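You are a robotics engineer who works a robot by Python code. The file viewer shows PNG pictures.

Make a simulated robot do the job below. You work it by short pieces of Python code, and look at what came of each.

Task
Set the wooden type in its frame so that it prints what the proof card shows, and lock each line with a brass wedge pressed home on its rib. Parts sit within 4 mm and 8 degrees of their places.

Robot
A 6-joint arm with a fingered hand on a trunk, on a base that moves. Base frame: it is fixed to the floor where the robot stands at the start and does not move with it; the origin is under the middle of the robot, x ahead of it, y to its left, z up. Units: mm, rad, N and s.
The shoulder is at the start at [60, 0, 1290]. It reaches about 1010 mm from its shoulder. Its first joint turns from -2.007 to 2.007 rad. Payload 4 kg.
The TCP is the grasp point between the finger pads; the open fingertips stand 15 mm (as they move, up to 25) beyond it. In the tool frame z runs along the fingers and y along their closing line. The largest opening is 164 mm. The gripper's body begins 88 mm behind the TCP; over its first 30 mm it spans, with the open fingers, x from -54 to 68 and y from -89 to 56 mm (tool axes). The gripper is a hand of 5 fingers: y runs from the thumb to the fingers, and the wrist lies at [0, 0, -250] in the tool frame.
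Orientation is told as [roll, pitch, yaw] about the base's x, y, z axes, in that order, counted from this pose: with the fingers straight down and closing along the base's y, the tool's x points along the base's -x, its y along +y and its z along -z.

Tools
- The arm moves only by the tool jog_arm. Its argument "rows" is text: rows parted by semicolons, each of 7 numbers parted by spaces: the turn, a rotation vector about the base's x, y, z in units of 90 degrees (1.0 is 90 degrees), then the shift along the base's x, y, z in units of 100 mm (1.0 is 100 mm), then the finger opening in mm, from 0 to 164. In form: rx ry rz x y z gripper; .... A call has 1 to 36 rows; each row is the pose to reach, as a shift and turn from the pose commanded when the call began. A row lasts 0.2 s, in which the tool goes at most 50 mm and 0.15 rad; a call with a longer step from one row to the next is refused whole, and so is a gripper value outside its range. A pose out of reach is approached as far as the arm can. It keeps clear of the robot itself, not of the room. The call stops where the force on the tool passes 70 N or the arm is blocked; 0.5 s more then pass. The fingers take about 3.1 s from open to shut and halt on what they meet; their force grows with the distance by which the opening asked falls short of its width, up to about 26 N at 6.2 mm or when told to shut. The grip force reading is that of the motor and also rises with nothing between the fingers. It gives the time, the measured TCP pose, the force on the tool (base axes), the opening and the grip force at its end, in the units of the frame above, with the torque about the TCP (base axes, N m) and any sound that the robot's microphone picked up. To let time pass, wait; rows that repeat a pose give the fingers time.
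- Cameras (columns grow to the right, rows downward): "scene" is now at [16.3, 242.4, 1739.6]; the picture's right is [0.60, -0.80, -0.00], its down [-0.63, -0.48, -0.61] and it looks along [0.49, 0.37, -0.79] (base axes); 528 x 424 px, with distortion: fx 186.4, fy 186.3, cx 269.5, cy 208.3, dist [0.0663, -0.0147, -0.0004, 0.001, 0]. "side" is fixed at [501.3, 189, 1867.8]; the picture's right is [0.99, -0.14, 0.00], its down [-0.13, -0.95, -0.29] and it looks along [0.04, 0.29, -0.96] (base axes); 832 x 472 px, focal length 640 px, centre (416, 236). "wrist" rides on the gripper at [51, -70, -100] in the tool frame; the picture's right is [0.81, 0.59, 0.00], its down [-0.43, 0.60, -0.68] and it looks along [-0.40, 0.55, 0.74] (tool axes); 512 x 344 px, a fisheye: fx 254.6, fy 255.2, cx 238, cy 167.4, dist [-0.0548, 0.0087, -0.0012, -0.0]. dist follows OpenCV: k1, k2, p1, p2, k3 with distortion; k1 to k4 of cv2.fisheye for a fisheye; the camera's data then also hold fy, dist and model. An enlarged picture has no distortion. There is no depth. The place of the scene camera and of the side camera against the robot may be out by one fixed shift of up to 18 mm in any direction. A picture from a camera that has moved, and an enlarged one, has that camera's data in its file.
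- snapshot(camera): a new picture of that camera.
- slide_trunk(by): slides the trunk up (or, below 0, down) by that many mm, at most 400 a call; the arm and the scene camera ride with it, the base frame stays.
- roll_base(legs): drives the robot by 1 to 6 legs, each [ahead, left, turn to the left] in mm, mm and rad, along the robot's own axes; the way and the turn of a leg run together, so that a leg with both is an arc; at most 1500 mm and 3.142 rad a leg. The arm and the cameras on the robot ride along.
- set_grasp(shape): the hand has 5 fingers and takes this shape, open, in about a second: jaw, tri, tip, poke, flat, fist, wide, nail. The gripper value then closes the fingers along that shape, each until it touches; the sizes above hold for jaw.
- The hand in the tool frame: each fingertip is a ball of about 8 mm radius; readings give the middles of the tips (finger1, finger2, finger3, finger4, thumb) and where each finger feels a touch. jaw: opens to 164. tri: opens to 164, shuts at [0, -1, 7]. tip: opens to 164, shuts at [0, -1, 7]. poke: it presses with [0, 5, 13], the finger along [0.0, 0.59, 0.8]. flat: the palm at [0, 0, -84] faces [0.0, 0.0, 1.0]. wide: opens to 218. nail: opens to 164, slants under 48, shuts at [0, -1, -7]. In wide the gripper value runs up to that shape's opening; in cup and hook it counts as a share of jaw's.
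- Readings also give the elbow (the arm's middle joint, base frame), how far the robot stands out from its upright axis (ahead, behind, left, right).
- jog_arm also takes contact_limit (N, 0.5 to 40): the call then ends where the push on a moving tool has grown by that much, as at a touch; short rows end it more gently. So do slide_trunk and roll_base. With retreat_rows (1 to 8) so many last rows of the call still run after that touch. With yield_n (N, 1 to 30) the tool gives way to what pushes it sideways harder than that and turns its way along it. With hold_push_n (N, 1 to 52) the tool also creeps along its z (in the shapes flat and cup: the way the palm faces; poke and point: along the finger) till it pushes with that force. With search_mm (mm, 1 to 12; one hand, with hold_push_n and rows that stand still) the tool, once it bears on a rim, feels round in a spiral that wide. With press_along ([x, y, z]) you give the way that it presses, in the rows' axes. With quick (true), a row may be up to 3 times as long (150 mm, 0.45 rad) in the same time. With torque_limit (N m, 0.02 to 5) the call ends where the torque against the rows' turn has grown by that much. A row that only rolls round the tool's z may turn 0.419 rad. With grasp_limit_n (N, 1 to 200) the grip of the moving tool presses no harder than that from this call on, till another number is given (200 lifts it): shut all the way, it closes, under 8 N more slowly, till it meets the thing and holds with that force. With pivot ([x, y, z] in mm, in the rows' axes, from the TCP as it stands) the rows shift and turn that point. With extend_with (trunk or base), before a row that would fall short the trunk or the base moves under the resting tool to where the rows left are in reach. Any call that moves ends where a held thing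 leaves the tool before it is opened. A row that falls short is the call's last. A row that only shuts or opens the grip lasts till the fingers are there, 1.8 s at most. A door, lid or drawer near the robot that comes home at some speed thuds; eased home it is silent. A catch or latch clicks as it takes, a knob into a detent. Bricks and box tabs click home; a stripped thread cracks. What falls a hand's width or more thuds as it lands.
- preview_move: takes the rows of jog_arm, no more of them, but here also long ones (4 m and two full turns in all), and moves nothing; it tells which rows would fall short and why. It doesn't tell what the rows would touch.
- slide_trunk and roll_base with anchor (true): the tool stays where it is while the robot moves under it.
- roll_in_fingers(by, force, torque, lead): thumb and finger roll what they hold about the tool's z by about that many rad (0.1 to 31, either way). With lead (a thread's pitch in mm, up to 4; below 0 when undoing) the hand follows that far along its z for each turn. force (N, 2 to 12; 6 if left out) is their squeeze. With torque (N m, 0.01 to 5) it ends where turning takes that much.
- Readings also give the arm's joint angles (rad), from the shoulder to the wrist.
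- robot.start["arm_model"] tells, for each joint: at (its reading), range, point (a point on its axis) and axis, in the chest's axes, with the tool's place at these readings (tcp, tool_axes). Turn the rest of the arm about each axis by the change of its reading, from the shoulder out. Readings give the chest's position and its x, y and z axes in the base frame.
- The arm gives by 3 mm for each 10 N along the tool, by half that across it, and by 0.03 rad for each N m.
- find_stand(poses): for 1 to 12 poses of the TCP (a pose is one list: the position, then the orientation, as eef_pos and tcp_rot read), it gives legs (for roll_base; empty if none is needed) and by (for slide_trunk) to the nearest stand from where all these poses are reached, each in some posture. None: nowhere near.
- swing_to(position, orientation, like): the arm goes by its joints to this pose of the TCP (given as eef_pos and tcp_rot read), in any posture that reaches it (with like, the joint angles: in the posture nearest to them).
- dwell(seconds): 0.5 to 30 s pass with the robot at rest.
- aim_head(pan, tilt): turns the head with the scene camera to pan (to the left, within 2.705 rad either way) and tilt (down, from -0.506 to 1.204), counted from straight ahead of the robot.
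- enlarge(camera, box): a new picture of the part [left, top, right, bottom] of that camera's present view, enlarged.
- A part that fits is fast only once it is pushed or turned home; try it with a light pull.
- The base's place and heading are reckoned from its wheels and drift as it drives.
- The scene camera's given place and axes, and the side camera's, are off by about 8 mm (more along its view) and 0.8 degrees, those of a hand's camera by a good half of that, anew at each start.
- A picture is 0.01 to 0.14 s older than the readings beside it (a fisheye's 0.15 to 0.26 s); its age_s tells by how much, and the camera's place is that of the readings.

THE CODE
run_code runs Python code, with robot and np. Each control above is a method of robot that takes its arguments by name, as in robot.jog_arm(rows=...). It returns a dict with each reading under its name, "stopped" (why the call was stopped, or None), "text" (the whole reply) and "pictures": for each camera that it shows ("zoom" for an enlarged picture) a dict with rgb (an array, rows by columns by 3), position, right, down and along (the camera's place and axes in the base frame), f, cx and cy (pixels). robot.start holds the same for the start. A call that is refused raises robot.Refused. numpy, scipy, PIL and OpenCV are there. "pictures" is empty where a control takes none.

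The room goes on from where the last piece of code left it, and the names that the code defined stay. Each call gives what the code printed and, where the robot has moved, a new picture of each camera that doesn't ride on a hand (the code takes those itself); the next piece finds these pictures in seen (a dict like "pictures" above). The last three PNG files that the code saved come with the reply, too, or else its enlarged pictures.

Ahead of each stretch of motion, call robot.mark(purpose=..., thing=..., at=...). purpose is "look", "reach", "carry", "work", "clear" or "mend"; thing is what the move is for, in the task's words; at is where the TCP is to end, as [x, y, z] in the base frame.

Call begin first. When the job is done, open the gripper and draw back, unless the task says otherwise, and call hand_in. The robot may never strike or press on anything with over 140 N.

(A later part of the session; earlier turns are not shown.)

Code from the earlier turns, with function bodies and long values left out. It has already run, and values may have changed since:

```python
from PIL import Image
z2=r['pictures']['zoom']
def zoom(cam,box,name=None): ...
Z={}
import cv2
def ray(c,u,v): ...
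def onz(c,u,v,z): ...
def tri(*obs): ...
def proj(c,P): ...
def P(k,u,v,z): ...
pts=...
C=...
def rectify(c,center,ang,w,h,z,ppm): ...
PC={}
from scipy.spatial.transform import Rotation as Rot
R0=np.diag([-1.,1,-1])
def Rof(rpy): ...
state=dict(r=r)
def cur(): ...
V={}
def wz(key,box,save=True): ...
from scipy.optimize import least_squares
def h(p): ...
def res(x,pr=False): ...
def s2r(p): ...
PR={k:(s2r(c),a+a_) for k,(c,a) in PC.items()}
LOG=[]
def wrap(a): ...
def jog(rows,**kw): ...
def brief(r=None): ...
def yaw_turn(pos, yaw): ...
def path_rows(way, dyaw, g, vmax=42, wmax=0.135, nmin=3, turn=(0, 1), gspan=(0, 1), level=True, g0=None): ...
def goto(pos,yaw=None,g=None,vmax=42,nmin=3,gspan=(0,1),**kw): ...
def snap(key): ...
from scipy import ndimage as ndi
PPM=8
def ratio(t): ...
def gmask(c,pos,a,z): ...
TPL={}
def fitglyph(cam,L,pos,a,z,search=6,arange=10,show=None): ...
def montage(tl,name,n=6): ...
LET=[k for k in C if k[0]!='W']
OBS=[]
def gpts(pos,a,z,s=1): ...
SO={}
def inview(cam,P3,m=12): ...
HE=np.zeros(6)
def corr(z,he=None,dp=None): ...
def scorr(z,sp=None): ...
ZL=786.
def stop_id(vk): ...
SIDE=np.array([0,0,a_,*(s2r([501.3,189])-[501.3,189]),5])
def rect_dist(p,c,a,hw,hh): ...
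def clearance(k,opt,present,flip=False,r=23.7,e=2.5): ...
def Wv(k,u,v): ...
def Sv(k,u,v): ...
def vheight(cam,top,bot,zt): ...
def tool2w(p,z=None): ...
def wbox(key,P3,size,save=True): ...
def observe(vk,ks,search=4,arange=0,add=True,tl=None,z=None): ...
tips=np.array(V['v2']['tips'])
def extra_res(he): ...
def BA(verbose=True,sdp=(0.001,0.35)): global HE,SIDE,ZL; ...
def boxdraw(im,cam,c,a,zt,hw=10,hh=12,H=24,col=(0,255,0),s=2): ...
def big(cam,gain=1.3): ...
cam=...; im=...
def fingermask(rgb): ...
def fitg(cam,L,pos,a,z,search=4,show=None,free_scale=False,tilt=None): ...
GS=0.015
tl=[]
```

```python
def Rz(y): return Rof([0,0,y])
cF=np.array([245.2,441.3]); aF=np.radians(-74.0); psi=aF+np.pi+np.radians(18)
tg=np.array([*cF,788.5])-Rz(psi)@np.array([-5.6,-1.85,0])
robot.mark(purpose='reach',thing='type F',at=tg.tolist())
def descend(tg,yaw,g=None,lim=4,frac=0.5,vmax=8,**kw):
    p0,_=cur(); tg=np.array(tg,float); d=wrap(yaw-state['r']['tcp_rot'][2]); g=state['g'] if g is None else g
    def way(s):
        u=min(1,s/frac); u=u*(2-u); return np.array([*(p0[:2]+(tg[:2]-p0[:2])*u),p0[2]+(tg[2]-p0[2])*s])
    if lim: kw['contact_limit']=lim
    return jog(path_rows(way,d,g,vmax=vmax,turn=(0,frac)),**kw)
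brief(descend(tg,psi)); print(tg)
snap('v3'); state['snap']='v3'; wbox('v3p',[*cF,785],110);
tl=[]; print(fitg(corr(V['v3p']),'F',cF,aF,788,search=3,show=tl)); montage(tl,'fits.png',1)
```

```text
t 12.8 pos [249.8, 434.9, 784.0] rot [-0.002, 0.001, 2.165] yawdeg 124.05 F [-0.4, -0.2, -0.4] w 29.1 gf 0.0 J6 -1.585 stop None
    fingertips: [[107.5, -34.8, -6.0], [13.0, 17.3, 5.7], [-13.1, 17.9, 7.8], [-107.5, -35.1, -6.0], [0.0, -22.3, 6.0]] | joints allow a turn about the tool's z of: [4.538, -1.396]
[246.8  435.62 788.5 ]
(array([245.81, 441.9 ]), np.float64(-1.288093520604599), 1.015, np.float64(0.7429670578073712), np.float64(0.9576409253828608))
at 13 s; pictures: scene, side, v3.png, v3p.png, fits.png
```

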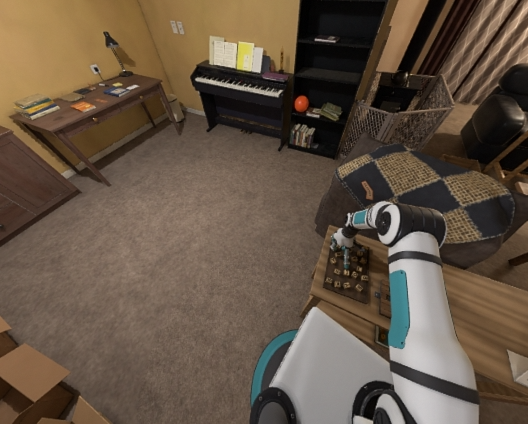

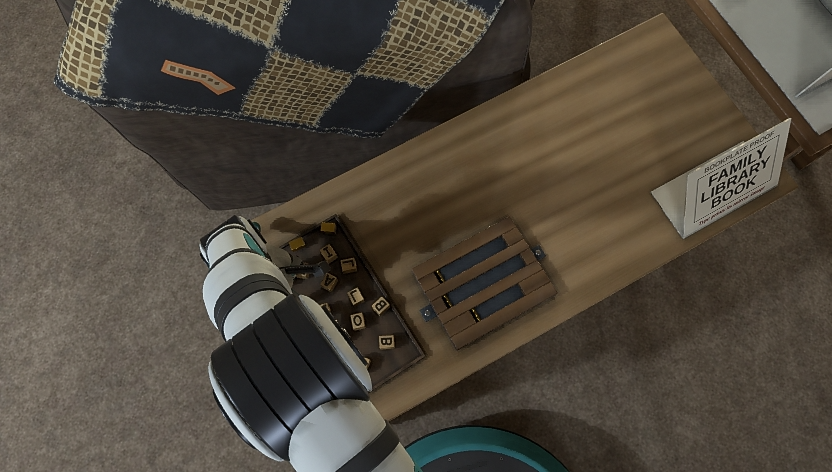

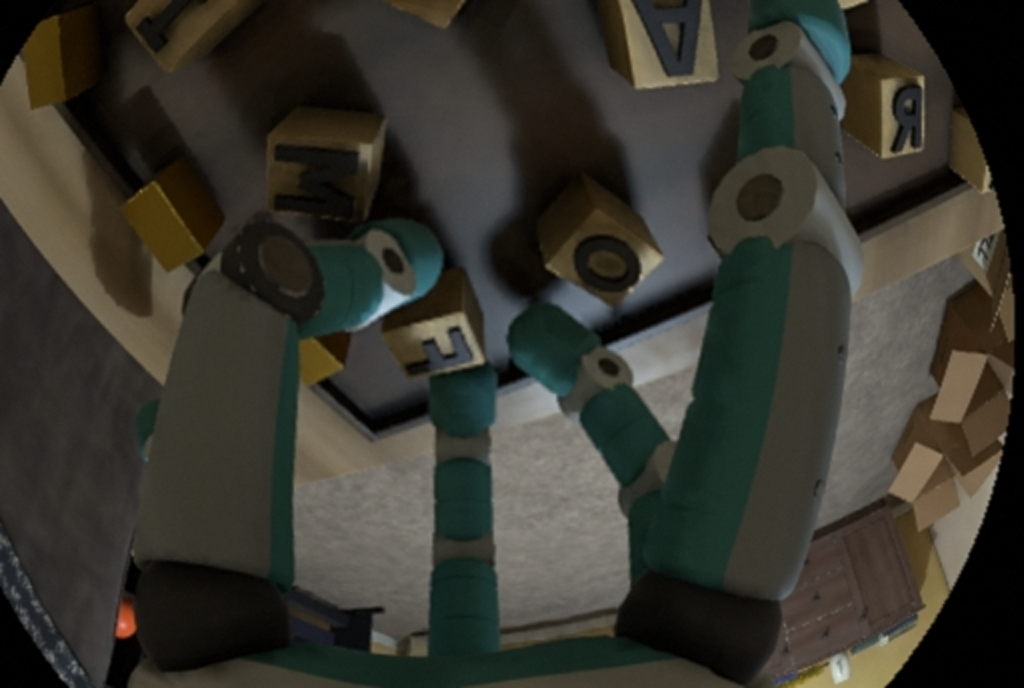

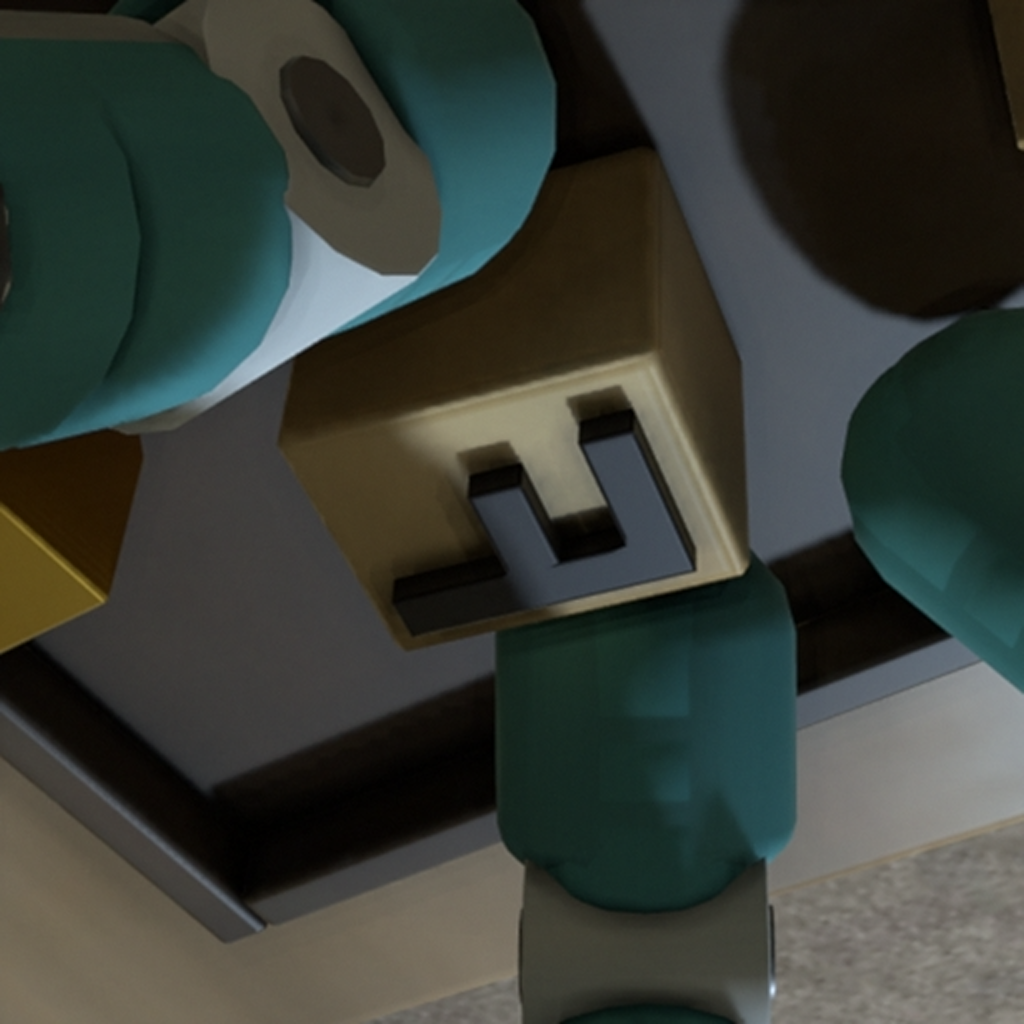

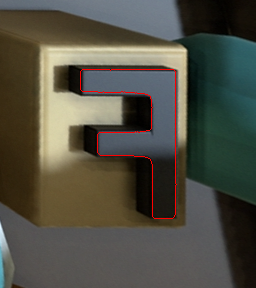

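```python
for k in ('v0t','v1','v1a','v1c','v2','v2t','v2f','v3','v3p'):
    z=V[k]; print(k,(z['position']-z['tcp'])@z['R'],z['along']@z['R']*100,z['right']@z['R']*100)
for l in LOG: print(l[0].split(';')[-1],len(l[0].split(';')),l[1]); print('   ',[x for x in l[2].split('\n') if x.split(':')[0] in('eef_pos','chest position','chest axes','joint angles','trunk travel left (down, up)','robot x, y, heading','t')])
am=robot.start['arm_model']
def fk(r):
    q=np.array(r['joint angles']); T=np.eye(4)
    for i in range(7):
        ax=np.array(am['axis'][i]); 
        if np.linalg.norm(ax)==0: continue
        Rm_=Rot.from_rotvec(ax/np.linalg.norm(ax)*(q[i]-am['at'][i])).as_matrix(); p=np.array(am['point'][i]); M=np.eye(4); M[:3,:3]=Rm_; M[:3,3]=p-Rm_@p; T=T@M
    p=T[:3,:3]@am['tcp']+T[:3,3]; return np.array(r['chest position'])+p@np.array(r['chest axes'])
print(fk(state['r']),state['r']['eef_pos'])
```

```text
v0t [ 51.63 -69.54 -99.95] [-39.81  54.71  73.64] [80.86 58.84 -0.01]
v1 [ 50.3  -68.49 -99.89] [-39.55  54.87  73.65] [81.1  58.5  -0.04]
v1a [ 50.3  -68.49 -99.89] [-39.55  54.87  73.65] [81.1  58.5  -0.04]
v1c [ 50.3  -68.49 -99.89] [-39.55  54.87  73.65] [81.1  58.5  -0.04]
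v2 [ 52.18 -70.13 -99.61] [-39.83  54.86  73.52] [80.87 58.82 -0.07]
v2t [ 52.18 -70.13 -99.61] [-39.83  54.86  73.52] [80.87 58.82 -0.07]
v2f [ 52.18 -70.13 -99.61] [-39.83  54.86  73.52] [80.87 58.82 -0.07]
v3 [  51.11  -68.2  -100.41] [-39.61  54.91  73.59] [81.   58.64 -0.16]
v3p [  51.11  -68.2  -100.41] [-39.61  54.91  73.59] [81.   58.64 -0.16]
 0.00053 0.00039 0.57108 -1.50936 0.39130 -0.76010 40.00 10 {}
    ['t: 8.0', 'eef_pos: [361.5, 419.7, 913.0]', 'joint angles: [-0.223, 0.848, 0.0, 1.768, 0.005, 0.524, -2.248]', 'trunk travel left (down, up): [-818.0, 172.0]', 'robot x, y, heading: [588.8, -121.4, 1.758]', 'chest position: [586.1, -120.7, 1290.0]', 'chest axes: [[-0.1905, 0.9817, -0.0018], [-0.9817, -0.1905, -0.0013], [-0.0016, 0.0016, 1.0]]']
 0.00053 -0.00134 -0.31512 -1.17875 0.17548 -0.87000 28.00 6 {}
    ['t: 10.6', 'eef_pos: [242.0, 437.9, 828.0]', 'joint angles: [-0.394, 1.173, 0.0, 1.372, 0.0, 0.599, -1.58]', 'trunk travel left (down, up): [-818.0, 172.0]', 'robot x, y, heading: [588.8, -121.4, 1.758]', 'chest position: [585.4, -121.0, 1290.1]', 'chest axes: [[-0.1906, 0.9817, -0.002], [-0.9817, -0.1906, -0.0018], [-0.0022, 0.0016, 1.0]]']
 -0.00018 0.00141 -0.00050 0.04798 -0.02277 -0.39500 28.00 7 {'contact_limit': 4}
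    ['t: 12.8', 'eef_pos: [249.8, 434.9, 784.0]', 'joint angles: [-0.387, 1.264, 0.0, 1.323, 0.0, 0.555, -1.585]', 'trunk travel left (down, up): [-818.0, 172.0]', 'robot x, y, heading: [588.8, -121.4, 1.758]', 'chest position: [585.3, -120.9, 1290.1]', 'chest axes: [[-0.1905, 0.9817, -0.0021], [-0.9817, -0.1905, -0.0019], [-0.0023, 0.0017, 1.0]]']
[250.97 433.41 786.  ] [249.8, 434.9, 784.0]
at 13 s; pictures: none, as the robot has not moved
```

```python
CAMT=np.array([51.2,-69.7,-99.8]); CAMR=np.mean([np.stack([V[k][n]@V[k]['R'] for n in ('right','down','along')],1) for k in ('v0t','v1','v2','v3')],0)
U_,_,Vt_=np.linalg.svd(CAMR); CAMR=U_@Vt_
def pose_from_cam(z):
    M=np.stack([z[n] for n in ('right','down','along')],1); U_,_,Vt_=np.linalg.svd(M); R=U_@Vt_@CAMR.T
    return np.array(z['position'])-R@CAMT,R
def rpy(R): return Rot.from_matrix(R@R0).as_euler('xyz')
def settled():
    z=robot.snapshot(camera='wrist')['pictures']['wrist']; p,R=pose_from_cam(z); print('   settled',p,rpy(R)*[1e3,1e3,180/np.pi]); return p,R
settled()
d=np.array([-0.3,1.4,3.0]); Z3=np.zeros(3)
r=jog([(Z3,d,28),(Z3,d,28),(Z3,d,12)],grasp_limit_n=10); brief(r); settled()
snap('v4'); state['snap']='v4'; wbox('v4p',[*cF,785],110);
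```

```text
settled [248.48 433.98 784.62] [ -1.36   1.62 124.09]
t 14.5 pos [248.1, 436.5, 786.3] rot [-0.002, 0.001, 2.165] yawdeg 124.05 F [-0.5, 0.2, -0.1] w 19.9 gf 9.7 J6 -1.587 stop None
    mean force: [0.07, 0.08, -0.09] | fingertips: [[102.9, -33.0, -2.1], [8.5, 11.4, 5.1], [-10.7, 13.9, 6.2], [-103.4, -33.4, -1.3], [0.1, -16.2, 4.8]] | touch: [-, [3.4, 8.8, 5.8], [-8.1, 8.7, 6.3], -, [-2.0, -11.5, 4.7]] | joints allow a turn about the tool's z of: [4.538, -1.396]
   settled [248.53 435.78 787.69] [ -1.61   1.95 124.01]
at 14 s; pictures: scene, side, v4.png, v4p.png
```

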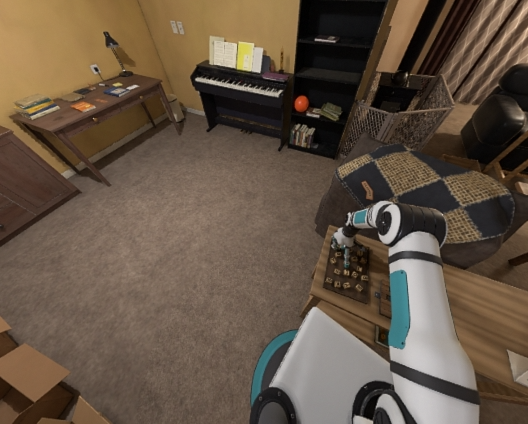

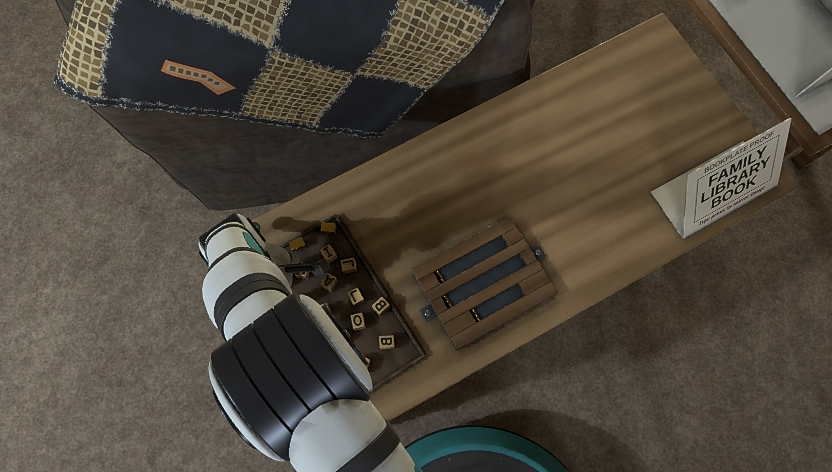

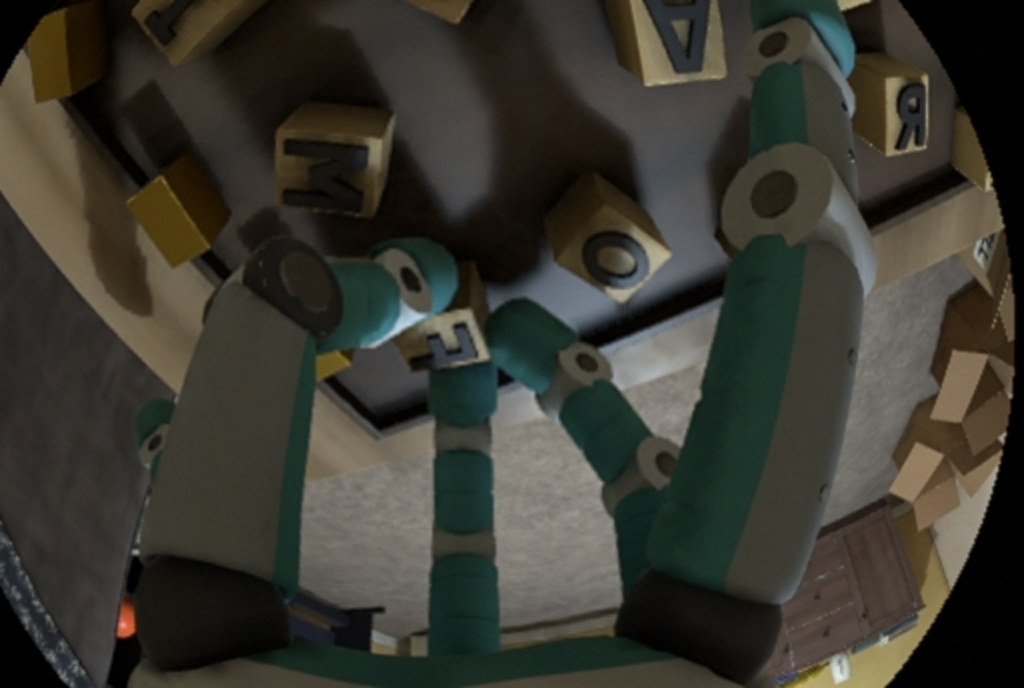

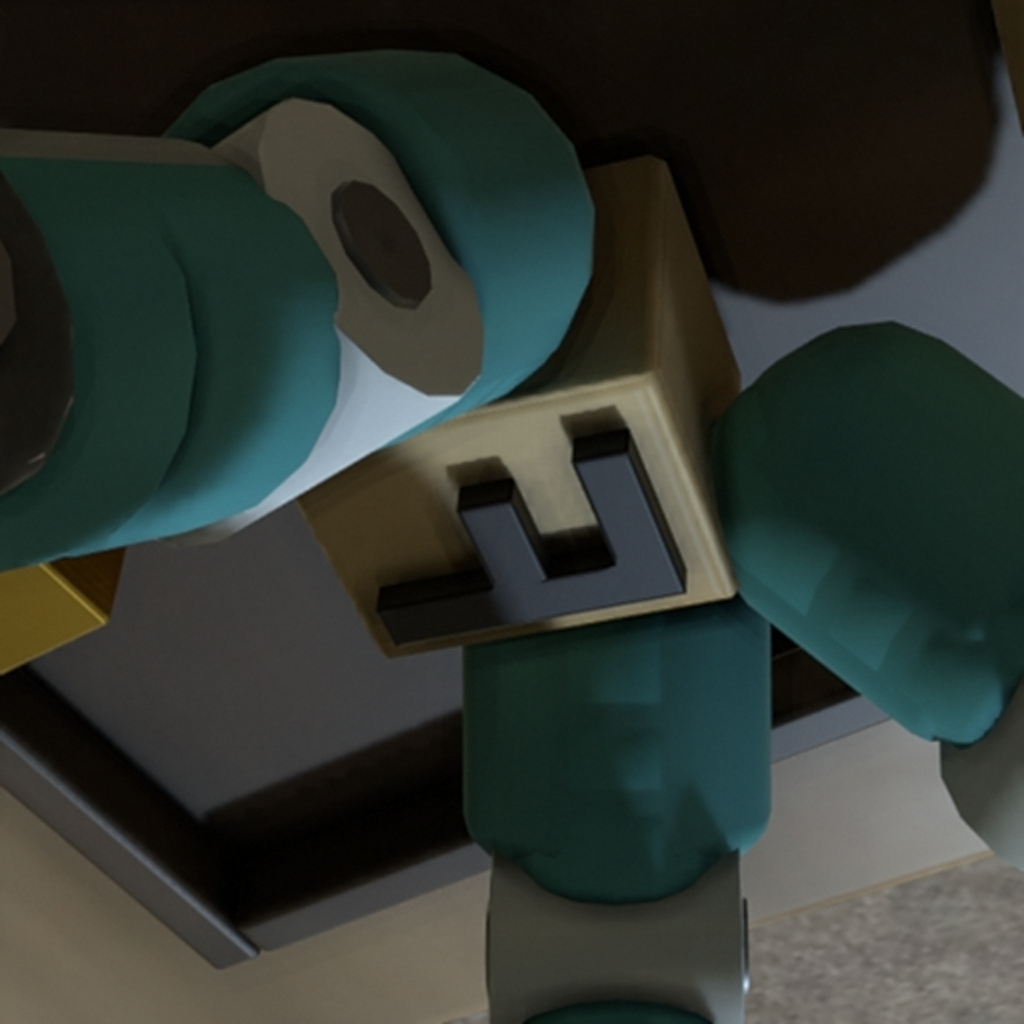

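```python
def tcam(z):
    # the picture's camera in the tool frame (calibrated)
    M=Rot.from_rotvec(HE[:3]).as_matrix()@CAMR; c=dict(z); c['position']=CAMT+HE[3:]; c['right'],c['down'],c['along']=M.T; return c
def wcam(z,tcp,R):
    c=tcam(z); c['position']=tcp+R@c['position']
    for n in ('right','down','along'): c[n]=R@c[n]
    return c
# piece frame: x right, y letter-up, z up, origin at the middle of the face
def box_pts(hw,hh,H): return np.array([[sx*hw,sy*hh,z] for z in (0,-H) for sx,sy in ((1,1),(1,-1),(-1,-1),(-1,1))])
cam=corr(V['v3p'])
obs={3:(655,350),0:(749,572),2:(277,443),1:(407,650),7:(652,146),4:(741,360)}
def rs(x):
    B=box_pts(10,x[5],x[4])@Rot.from_euler('z',x[3]-np.pi/2).as_matrix().T+x[:3]
    return np.concatenate([proj(cam,B[i])[0]-h(p) for i,p in obs.items()])
o=least_squares(rs,[245,441,786,aF,24,12]); print(o.x,np.degrees(o.x[3]),o.fun)
def rs(x):
    B=box_pts(x[2],x[5],x[4])@Rot.from_euler('z',x[3]-np.pi/2).as_matrix().T+[x[0],x[1],786.3]
    return np.concatenate([proj(cam,B[i])[0]-h(p) for i,p in obs.items()])
o=least_squares(rs,[245,441,10,aF,24,12]); print(o.x,np.degrees(o.x[3]),o.fun)
print(vheight(cam,h((633,409)),h((633,409)),788))
p=onz(cam,*h((582,446)),788); zs=np.arange(780,788,.1); uv=proj(cam,[[p[0],p[1],z] for z in zs]); print('letter foot',zs[np.argmin(np.linalg.norm(uv-h((581,417)),axis=1))])
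wbox('v3m',[*PR['M'][0],778],110); wbox('v3o',[*PR['O1'][0],778],110);
```

```text
[239.89 442.54 779.47  -1.29  21.57  12.27] -73.97097345328896 [-1.2  -0.56  0.06 -0.52  1.41  0.54 -1.22  0.64  0.98 -0.61 -0.01  0.59]
[246.38 441.67   9.35  -1.29  20.17  11.47] -73.97097345923152 [-1.2  -0.56  0.06 -0.52  1.41  0.54 -1.22  0.64  0.98 -0.61 -0.01  0.59]
(np.float64(787.9000000000109), np.float64(0.6341377692579081))
letter foot 785.5000000000013
at 14 s; pictures: v3m.png, v3o.png
```

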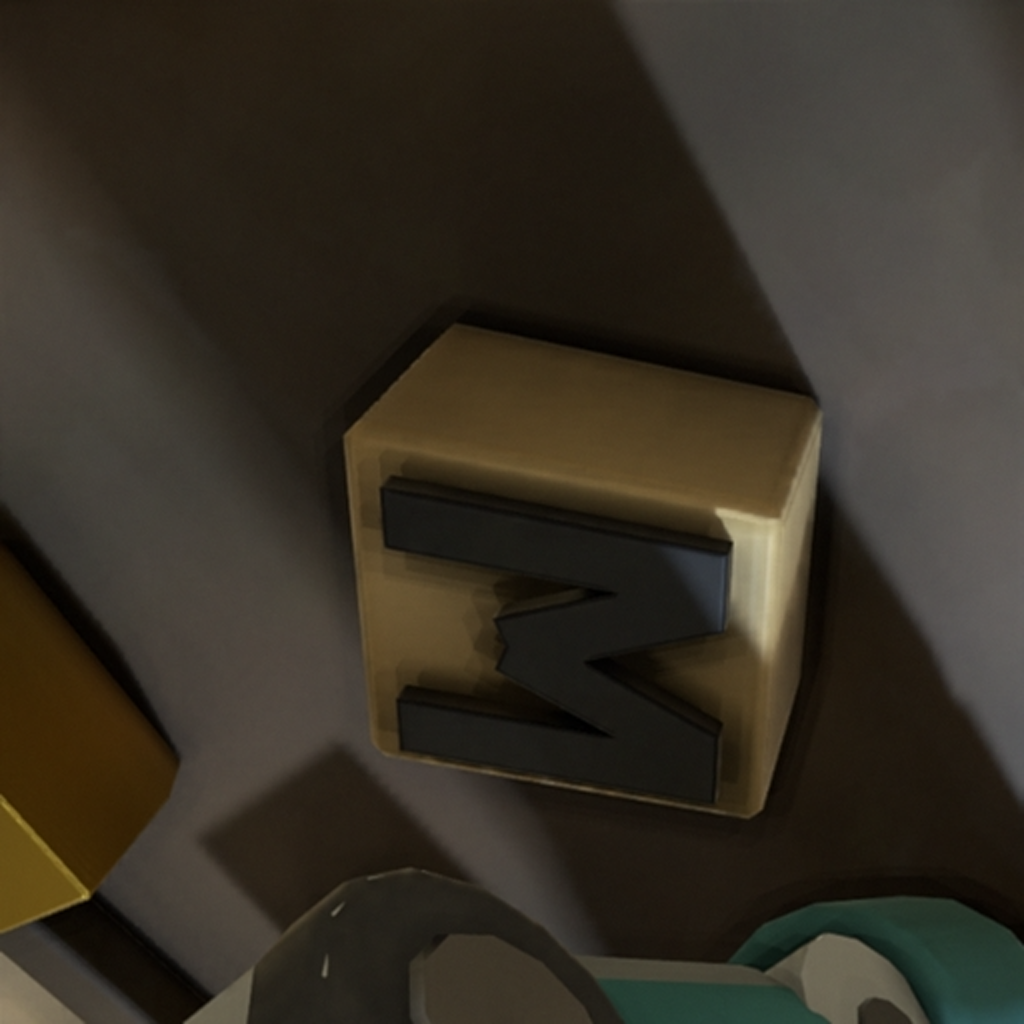

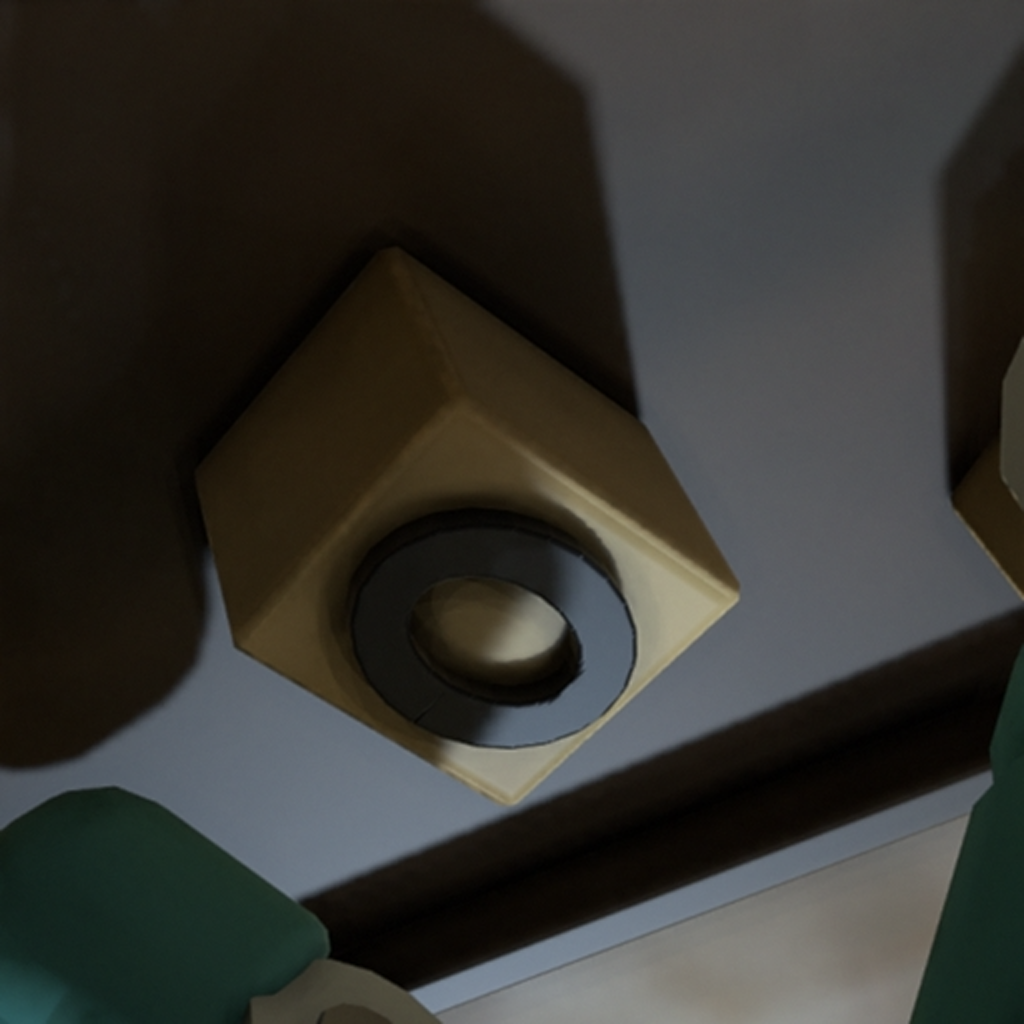

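```python
def glyph_contour(L):
    T=cv2.GaussianBlur(TPL[L],(0,0),1.5); cs,_=cv2.findContours((T>0.5).astype(np.uint8),cv2.RETR_LIST,cv2.CHAIN_APPROX_NONE)
    T2=cv2.GaussianBlur(TPL[L],(0,0),3.0); gy,gx=np.gradient(T2); pts=[];ns=[]
    for c in cs:
        c=c[:,0]
        if len(c)<30: continue
        n=-np.stack([gx[c[:,1],c[:,0]],gy[c[:,1],c[:,0]]],1); n/=np.linalg.norm(n,axis=1)[:,None]+1e-9
        for i in range(0,len(c),5):
            if n[(i+4)%len(c)]@n[i-4]<0.85: continue
            p=c[i]+.5+0.5*n[i]; pts.append([(p[0]-96)/PPM,(112-p[1])/PPM]); ns.append([n[i][0],-n[i][1]])
    return np.array(pts),np.array(ns)
GC={L:glyph_contour(L) for L in TPL}
DIM=dict(hw=10.,hh=12.,H=22.,rho=1.0,lh=2.5,gs=1.0,go=0.1)
WDIM=dict(hw=8.,hh=12.2,H=20.,rho=0.3)
def model_pts(L,cpos,D):
    # cpos: camera position in the piece frame. returns points, edge tangents, outward hints, kind
    Pn=[];Tn=[];Nn=[];K=[]
    if L in GC:
        g,n=GC[L]; g=g*D['gs']+n*D['go']; face=((cpos[:2]-g)*n).sum(1)>0
        P3=np.c_[g,np.where(face,0,D['lh'])]
        # drop points hidden behind the raised letter
        keep=np.ones(len(g),bool); Tm=TPL[L]
        for f_ in (0.35,0.7,1.0):
            q=P3[:,:2]+(cpos[:2]-P3[:,:2])*(D['lh']*f_/(cpos[2]))+n*0.35
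            keep&=~(face&(ndi.map_coordinates(Tm,[112-q[:,1]*PPM,96+q[:,0]*PPM],order=0)>0.5))
            q=P3[:,:2]-(cpos[:2]-P3[:,:2])*(D['lh']*f_/(cpos[2]))+n*0.6
            keep&=~(~face&((ndi.map_coordinates(Tm,[112-q[:,1]*PPM,96+q[:,0]*PPM],order=0)>0.5)|(abs(q[:,0])>D['hw']-0.6)|(abs(q[:,1])>D['hh']-0.6)))
        for i in np.nonzero(keep)[0]: Pn.append(P3[i]);Tn.append([-n[i,1],n[i,0],0]);Nn.append([*n[i],0]);K.append(0)
    hw,hh,H,rho=D['hw'],D['hh'],D['H'],D['rho']; half=np.array([hw,hh,H/2]); cen=np.array([0,0,-H/2]); E=np.eye(3)
    for ax in range(3):
        a,b=[i for i in range(3) if i!=ax]
        for sa in (1,-1):
            for sb in (1,-1):
                va=sa*(cpos[a]-cen[a])>half[a]; vb=sb*(cpos[b]-cen[b])>half[b]
                if not(va or vb): continue
                crease=va and vb
                if crease and (L in GC or ax==2): continue
                for t in np.linspace(-1,1,14)*(half[ax]-2):
                    p=cen+E[ax]*t+E[a]*sa*(half[a]-rho)+E[b]*sb*(half[b]-rho); out=E[a]*sa+E[b]*sb
                    nn=np.cross(E[ax],p-cpos); nn/=np.linalg.norm(nn); nn*=np.sign(nn@out)
                    Pn.append(p+rho*(out/1.414 if crease else nn));Tn.append(E[ax]);Nn.append(nn);K.append(2 if crease else 1)
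    return np.array(Pn),np.array(Tn),np.array(Nn),np.array(K)
def feats(cam):
    if 'ft' in cam: return cam['ft']
    t=cv2.GaussianBlur(cam['rgb'].astype(np.float32),(0,0),0.9)
    f=np.clip((t[...,0]-t[...,2])/(t[...,0]+t[...,2]+25),0,0.3); lg=np.log(t+15)
    cam['ft']=(f,lg,fingermask(cam['rgb'])); return cam['ft']
def find_edges(cam,Pw,Tw,Nw,K,rng,extra_mask=None):
    f,lg,fm=feats(cam); uv=proj(cam,Pw); t=proj(cam,Pw+0.2*Tw)-uv; t/=np.linalg.norm(t,axis=1)[:,None]; n=np.c_[-t[:,1],t[:,0]]
    n*=np.sign(((proj(cam,Pw+0.2*Nw)-uv)*n).sum(1))[:,None]
    ppm=cam['f']/((Pw.mean(0)-cam['position'])@cam['along']); R_=max(2.5,rng*ppm); s=np.arange(-R_-1,R_+1.01,0.25)
    def prof(img):
        return np.mean([ndi.map_coordinates(img,[uv[:,1,None]+n[:,1,None]*s+t[:,1,None]*o,uv[:,0,None]+n[:,0,None]*s+t[:,0,None]*o],order=1,mode='nearest') for o in (-2,0,2)],0)
    df=np.gradient(prof(f),axis=1)*4; dl=np.sqrt(sum((np.gradient(prof(lg[...,i]),axis=1)*4)**2 for i in range(3)))
    dr=np.gradient(prof(lg[...,0]),axis=1)*4
    sc=np.where(K[:,None]==0,np.clip(df,0,None)*4+np.clip(dr,0,None)*0.7,dl+np.abs(df)*2)
    sc=sc*np.exp(-0.5*(s/R_/1.3)**2); sc[:,:4]=0; sc[:,-4:]=0; j=sc.argmax(1); st=sc.max(1)
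    tgt=uv+n*s[j][:,None]; H_,W_=fm.shape
    ins=(uv[:,0]>4)&(uv[:,0]<W_-5)&(uv[:,1]>4)&(uv[:,1]<H_-5)
    fmf=fm.astype(np.float32) if extra_mask is None else (fm|extra_mask).astype(np.float32)
    bad=(ndi.map_coordinates(fmf,[tgt[:,1],tgt[:,0]],order=0)>0)|(ndi.map_coordinates(fmf,[uv[:,1],uv[:,0]],order=0)>0)
    ok=ins&~bad&(st>0.05)&(j>4)&(j<len(s)-5)
    return tgt,n,ok,ppm,st
def fit_piece(cam,L,pos,Rp,sig,D=None,free=(),rngs=(2.0,1.2,0.7,0.5),draw=None,prior=None):
    # sig: prior sd for [x,y,z,rx,ry,rz] in the cam's parent frame
    D=dict(D or (DIM if L in GC else WDIM)); pos0=np.array(pos,float); Rp0=Rp; x=np.zeros(6+len(free)); D0=dict(D); sig=np.array(sig,float)
    def un(x):
        Dd=dict(D0)
        for i,k in enumerate(free): Dd[k]=D0[k]+x[6+i]
        return pos0+x[:3],Rot.from_rotvec(x[3:6]).as_matrix()@Rp0,Dd
    for rng in rngs:
        p,R,Dd=un(x); cp=(cam['position']-p)@R; Pm,Tm,Nm,K=model_pts(L,cp,Dd)
        tgt,n,ok,ppm,st=find_edges(cam,p+Pm@R.T,Tm@R.T,Nm@R.T,K,rng)
        Jd=[]
        for k in free:
            D2=dict(Dd); D2[k]+=1e-4; P2=model_pts(L,cp,D2)[0]; Jd.append((P2-Pm)/1e-4 if len(P2)==len(Pm) else Pm*0)
        xs=x.copy()
        def rs(x):
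            p,R,_=un(x); Pq=Pm+sum(Jd[i]*(x[6+i]-xs[6+i]) for i in range(len(free)))
            e=((proj(cam,p+Pq@R.T)-tgt)*n).sum(1)[ok]/ppm
            sc_=max(0.08,rng*0.2); e=np.sign(e)*sc_*np.sqrt(np.log1p((e/sc_)**2))
            return np.concatenate([e/0.25,x[:6]/sig,x[6:]/5]+([prior(p,R)] if prior else []))
        o=least_squares(rs,x,x_scale=np.array([1,1,1,.05,.05,.05]+[1]*len(free))); x=o.x
    p,R,Dd=un(x); Pm2=p+model_pts(L,cp,Dd)[0]@R.T
    e=((proj(cam,p+Pm@R.T)-tgt)*n).sum(1)/ppm; inl=ok&(abs(e)<0.25)
    if draw is not None:
        im=big(cam,1.5)
        for q,g,k in zip(proj(cam,Pm2)*2+.5,inl,ok): cv2.circle(im,tuple(q.round().astype(int)),3,(0,255,0) if g else ((255,0,0) if k else (120,120,255)),-1)
        uv=proj(cam,Pm2)*2; c_=((uv.max(0)+uv.min(0))/2); s_=np.ptp(uv,axis=0).max()*1.35
        draw.append(cv2.warpAffine(im,np.array([[480/s_,0,240-c_[0]*480/s_],[0,480/s_,240-c_[1]*480/s_]]),(480,480),flags=cv2.INTER_AREA))
    return dict(p=p,R=R,D=Dd,inl=(int(inl[K==0].sum()),int((K==0).sum()),int(inl[K>0].sum()),int((K>0).sum())),sd=np.sqrt(np.diag(np.linalg.inv(o.jac.T@o.jac))))
def Rup(a): return Rot.from_euler('z',a-np.pi/2).as_matrix()
def upang(R): return np.arctan2(R[1,1],R[0,1])
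tl=[]
for vk,k in (('v3p','F'),('v3m','M'),('v3o','O1'),('v2m','M'),('v2o','O1'),('v2p','F')):
    cam=corr(V[vk]); g=fitg(cam,k[0],PR[k][0]+[2.5,-.3],PR[k][1],787.5,search=3)
    f=fit_piece(cam,k[0],[*g[0],785.5],Rup(PR[k][1]),[5,5,0.01,1e-4,1e-4,.1],free=('hw','hh','H','lh','gs','go'),draw=tl)
    print(vk,f['p'],round(np.degrees(upang(f['R'])-PR[k][1]),2),{a:round(b,3) for a,b in f['D'].items()},f['inl'])
montage(tl,'fits.png',3)
```

```text
v3p [245.36 441.95 785.5 ] 0.05 {'hw': np.float64(9.762), 'hh': np.float64(11.824), 'H': np.float64(21.184), 'rho': 1.0, 'lh': np.float64(2.631), 'gs': np.float64(0.961), 'go': np.float64(-0.041)} (83, 85, 55, 84)
v3m [296.58 464.41 785.5 ] 0.58 {'hw': np.float64(10.14), 'hh': np.float64(12.226), 'H': np.float64(22.178), 'rho': 1.0, 'lh': np.float64(3.261), 'gs': np.float64(1.071), 'go': np.float64(-0.25)} (71, 95, 79, 84)
v3o [271.23 397.21 785.5 ] 0.23 {'hw': np.float64(10.112), 'hh': np.float64(12.124), 'H': np.float64(22.01), 'rho': 1.0, 'lh': np.float64(2.015), 'gs': np.float64(1.003), 'go': np.float64(0.265)} (110, 119, 83, 84)
v2m [297.71 464.36 785.5 ] 0.15 {'hw': np.float64(10.131), 'hh': np.float64(12.264), 'H': np.float64(23.014), 'rho': 1.0, 'lh': np.float64(1.782), 'gs': np.float64(1.021), 'go': np.float64(-0.032)} (128, 132, 84, 84)
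v2o [272.21 397.08 785.5 ] 0.56 {'hw': np.float64(10.11), 'hh': np.float64(11.973), 'H': np.float64(23.407), 'rho': 1.0, 'lh': np.float64(1.526), 'gs': np.float64(1.008), 'go': np.float64(0.179)} (99, 122, 84, 84)
v2p [244.98 441.88 785.5 ] -0.09 {'hw': np.float64(10.174), 'hh': np.float64(12.147), 'H': np.float64(21.917), 'rho': 1.0, 'lh': np.float64(2.432), 'gs': np.float64(1.006), 'go': np.float64(0.052)} (70, 87, 62, 84)
at 14 s; pictures: fits.png
```

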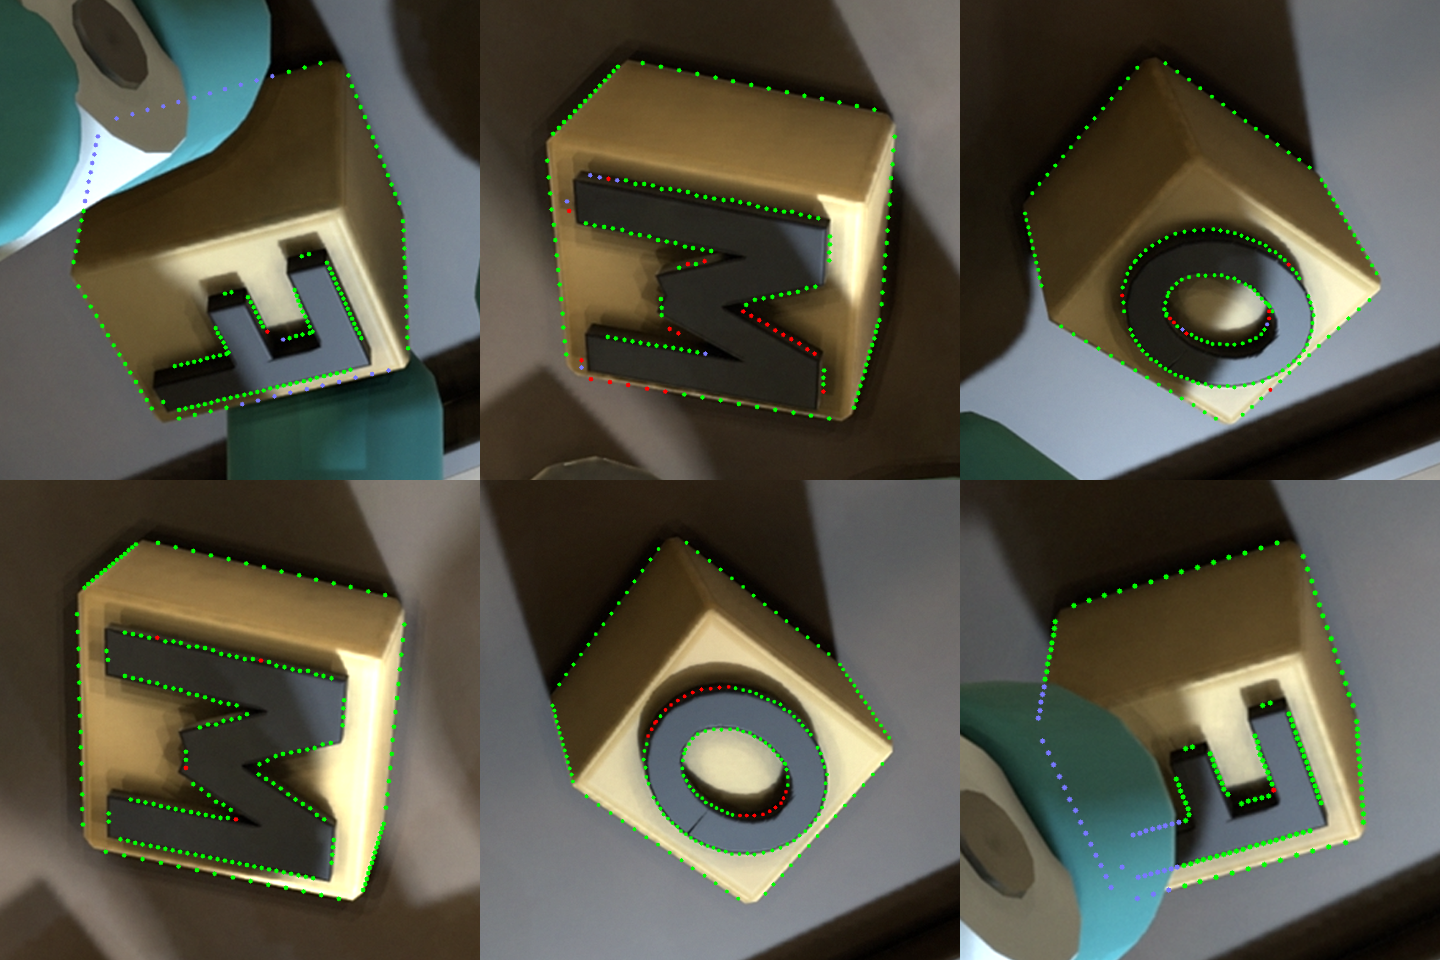

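```python
DIM=dict(hw=10.05,hh=12.05,H=22.,rho=1.0,lh=2.1,gs=1.01,go=0.05)
tl=[]
for vk,k in (('v3p','F'),('v3m','M'),('v3o','O1'),('v2m','M'),('v2o','O1'),('v2p','F')):
    cam=corr(V[vk]); g=fitg(cam,k[0],PR[k][0]+[2.5,-.3],PR[k][1],787.5,search=3)
    f=fit_piece(cam,k[0],[*g[0],785.5],Rup(PR[k][1]),[5,5,5,.1,.1,.1])
    print(vk,f['p'],np.degrees(Rot.from_matrix(f['R']@Rup(PR[k][1]).T).as_rotvec()),f['inl'],f['sd'])
z=V['v4p']; tp,Rt=pose_from_cam(z); cam=wcam(z,tp,Rt)
g=fitg(cam,'F',cF,aF,787.5,search=3); print(g)
f=fit_piece(cam,'F',[*g[0],785.5],Rup(g[1]),[5,5,5,.1,.1,.1],draw=tl); print(f['p'],np.degrees(Rot.from_matrix(f['R']@Rup(aF).T).as_rotvec()),f['inl'],f['sd'])
pt=(f['p']-tp)@Rt; Rpt=Rt.T@f['R']; print('in tool',pt)
print(state['r'].keys()); print(state['r']['touch'])
for tch in state['r']['touch']:
    if not isinstance(tch,str) and tch is not None: print((np.array(tch)-pt)@Rpt)
montage(tl,'fits.png',1)
```

```text
v3p [242.62 442.41 782.92] [-0.69 -0.37  0.15] (85, 87, 55, 84) [0.31 0.06 0.3  0.01 0.01 0.01]
v3m [297.19 463.92 786.89] [0.18 0.3  0.63] (74, 97, 79, 84) [0.11 0.13 0.29 0.01 0.   0.01]
v3o [271.65 397.44 786.18] [-0.07  0.16  0.29] (98, 122, 83, 84) [0.17 0.09 0.24 0.   0.01 0.01]
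v2m [298.12 464.07 786.97] [-0.47 -0.24  0.18] (112, 130, 84, 84) [0.09 0.11 0.35 0.   0.   0.  ]
v2o [272.28 397.09 785.61] [ 0.73 -1.1   0.45] (98, 122, 84, 84) [0.17 0.1  0.36 0.   0.01 0.01]
v2p [245.54 441.87 786.58] [-0.2  -0.13  0.07] (72, 89, 62, 84) [0.37 0.04 0.54 0.   0.01 0.01]
(array([244.61, 442.85]), np.float64(-1.3106384390749877), 1.015, np.float64(0.6845321121035912), np.float64(0.5829260345389378))
[245.38 442.67 786.59] [-2.58 -1.9  -1.72] (44, 85, 32, 84) [0.39 0.08 0.4  0.01 0.01 0.01]
in tool [-7.48 -1.24  1.09]
dict_keys(['stopped', 'text', 't', 'eef_pos', 'tcp_rot', 'force', 'mean force', 'wrist_torque', 'width', 'gripper_force', 'shape', 'fingertips', 'touch', 'joint angles', 'elbow', "joints allow a turn about the tool's z of", 'trunk travel left (down, up)', 'robot x, y, heading', 'stands out', 'chest position', 'chest axes', 'head pan, tilt', 'pictures'])
[None, [3.4, 8.8, 5.8], [-8.1, 8.7, 6.3], None, [-2.0, -11.5, 4.7]]
[ 5.87 13.37 -5.29]
[ 9.66  2.51 -5.17]
[-11.44   1.5   -3.9 ]
at 14 s; pictures: fits.png
```

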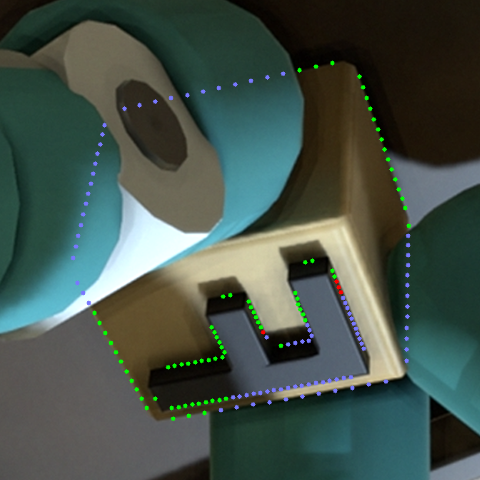

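```python
def fingermask(rgb):
    t=cv2.GaussianBlur(rgb,(0,0),1.0).astype(np.float32)
    m=(t[...,1]>t[...,0]*1.35+3)&(t[...,1]>0.85*t[...,2]); m=ndi.binary_opening(m,iterations=2)
    out=m.astype(np.uint8); lab,n=ndi.label(ndi.binary_dilation(m,iterations=4))
    for i in range(1,n+1):
        ys,xs=np.nonzero((lab==i)&m)
        if len(xs)>300 and xs.min()<5 and rgb.shape[0]==512 and xs.max()<380: cv2.fillConvexPoly(out,cv2.convexHull(np.stack([xs,ys],1).astype(np.int32)),1)
    return ndi.binary_dilation(out,iterations=3)
for vk in ('v2','v3','v4'):
    z=V[vk]; tp,Rt=pose_from_cam(z); cam=wcam(z,tp,Rt); out=[]
    for k,d in (('M',[2.2,-.1]),('O1',[1.9,-.3])):
        f=fit_piece(cam,k[0],[*(PR[k][0]+d),786.4],Rup(PR[k][1]),[5,5,.01,.001,.001,.01],rngs=(2,1.2,1)); out.append(f['p'][:2])
    print(vk,tp,out,np.linalg.norm(out[0]-out[1]),np.linalg.norm(PR['M'][0]-PR['O1'][0]))
tl=[]
for vk in ('v3p','v4p'):
    z=V[vk]; cam=tcam(z); f=fit_piece(cam,'F',pt,Rpt,[5,5,5,.1,.1,.1],draw=tl); print(f['p'],np.degrees(Rot.from_matrix(f['R']@Rpt.T).as_rotvec()),f['inl'],f['sd'])
pt,Rpt=f['p'],f['R']
for tch in state['r']['touch']:
    if tch is not None: print((np.array(tch)-pt)@Rpt)
print(Rpt)
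montage(tl,'fits.png',2)
```

```text
v2 [242.79 437.46 827.92] [array([298.46, 464.31]), array([273.09, 397.65])] 71.31789602059516 71.29025146171338
v3 [248.48 433.98 784.62] [array([297.14, 463.84]), array([272.7 , 399.01])] 69.28663392147712 71.29025146171338
v4 [248.53 435.78 787.69] [array([297.13, 464.18]), array([272.19, 397.86])] 70.85438416024822 71.29025146171338
[-10.31   0.17   1.73] [-0.06 -2.28 -1.59] (82, 87, 55, 84) [0.2  0.24 0.3  0.01 0.01 0.01]
[-7.96 -0.81  1.67] [-0.83  0.26  0.1 ] (83, 85, 29, 84) [0.27 0.34 0.44 0.02 0.01 0.01]
[ 5.22 13.67 -4.93]
[ 9.02  2.81 -4.75]
[-12.06   1.8   -3.21]
[[-0.34  0.94 -0.06]
 [ 0.94  0.34 -0.01]
 [ 0.01 -0.06 -1.  ]]
at 14 s; pictures: fits.png
```

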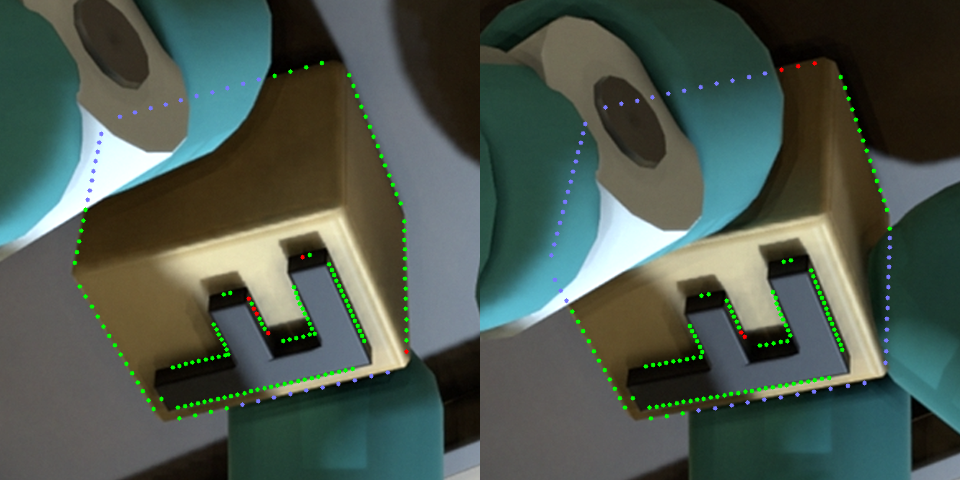

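```python
ZF=778.
Wc={k:onz(scorr(Z[v[0]]),v[1],v[2],ZF) for k,v in pts.items()}
FA=np.arctan2(*(Wc['TR']-Wc['TL'])[[1,0]]); FO=Wc['TL'][:2]; print(np.degrees(FA),FO)
def f2w(u,v,FO_=None,FA_=None):
    o=FO if FO_ is None else FO_; a=FA if FA_ is None else FA_
    return o+u*np.array([np.cos(a),np.sin(a)])+v*np.array([-np.sin(a),np.cos(a)])
cen=f2w(101,-80)
imd=rectify(scorr(Z['d']),cen,FA,240,180,ZF,6); ime=rectify(scorr(Z['e']),cen,FA,240,180,ZF,6); im2=rectify(scorr(z2),cen,FA,240,180,ZF,6)
im=np.where(imd.sum(2,keepdims=True)>0,imd,np.where(ime.sum(2,keepdims=True)>0,ime,im2)); im=np.clip(im*1.9,0,255).astype(np.uint8)
for u in range(0,221,20): cv2.line(im,(int((u+19)*6),0),(int((u+19)*6),15),(255,255,0),1); cv2.putText(im,str(u),(int((u+19)*6),30),0,.5,(255,255,0),1)
for v in range(0,-170,-20): cv2.line(im,(0,int((10-v)*6)),(15,int((10-v)*6)),(255,255,0),1); cv2.putText(im,str(v),(18,int((10-v)*6)),0,.5,(255,255,0),1)
Image.fromarray(im).save('frame.png')
```

```text
24.467205915734333 [486.97 449.36]
at 14 s; pictures: frame.png
```

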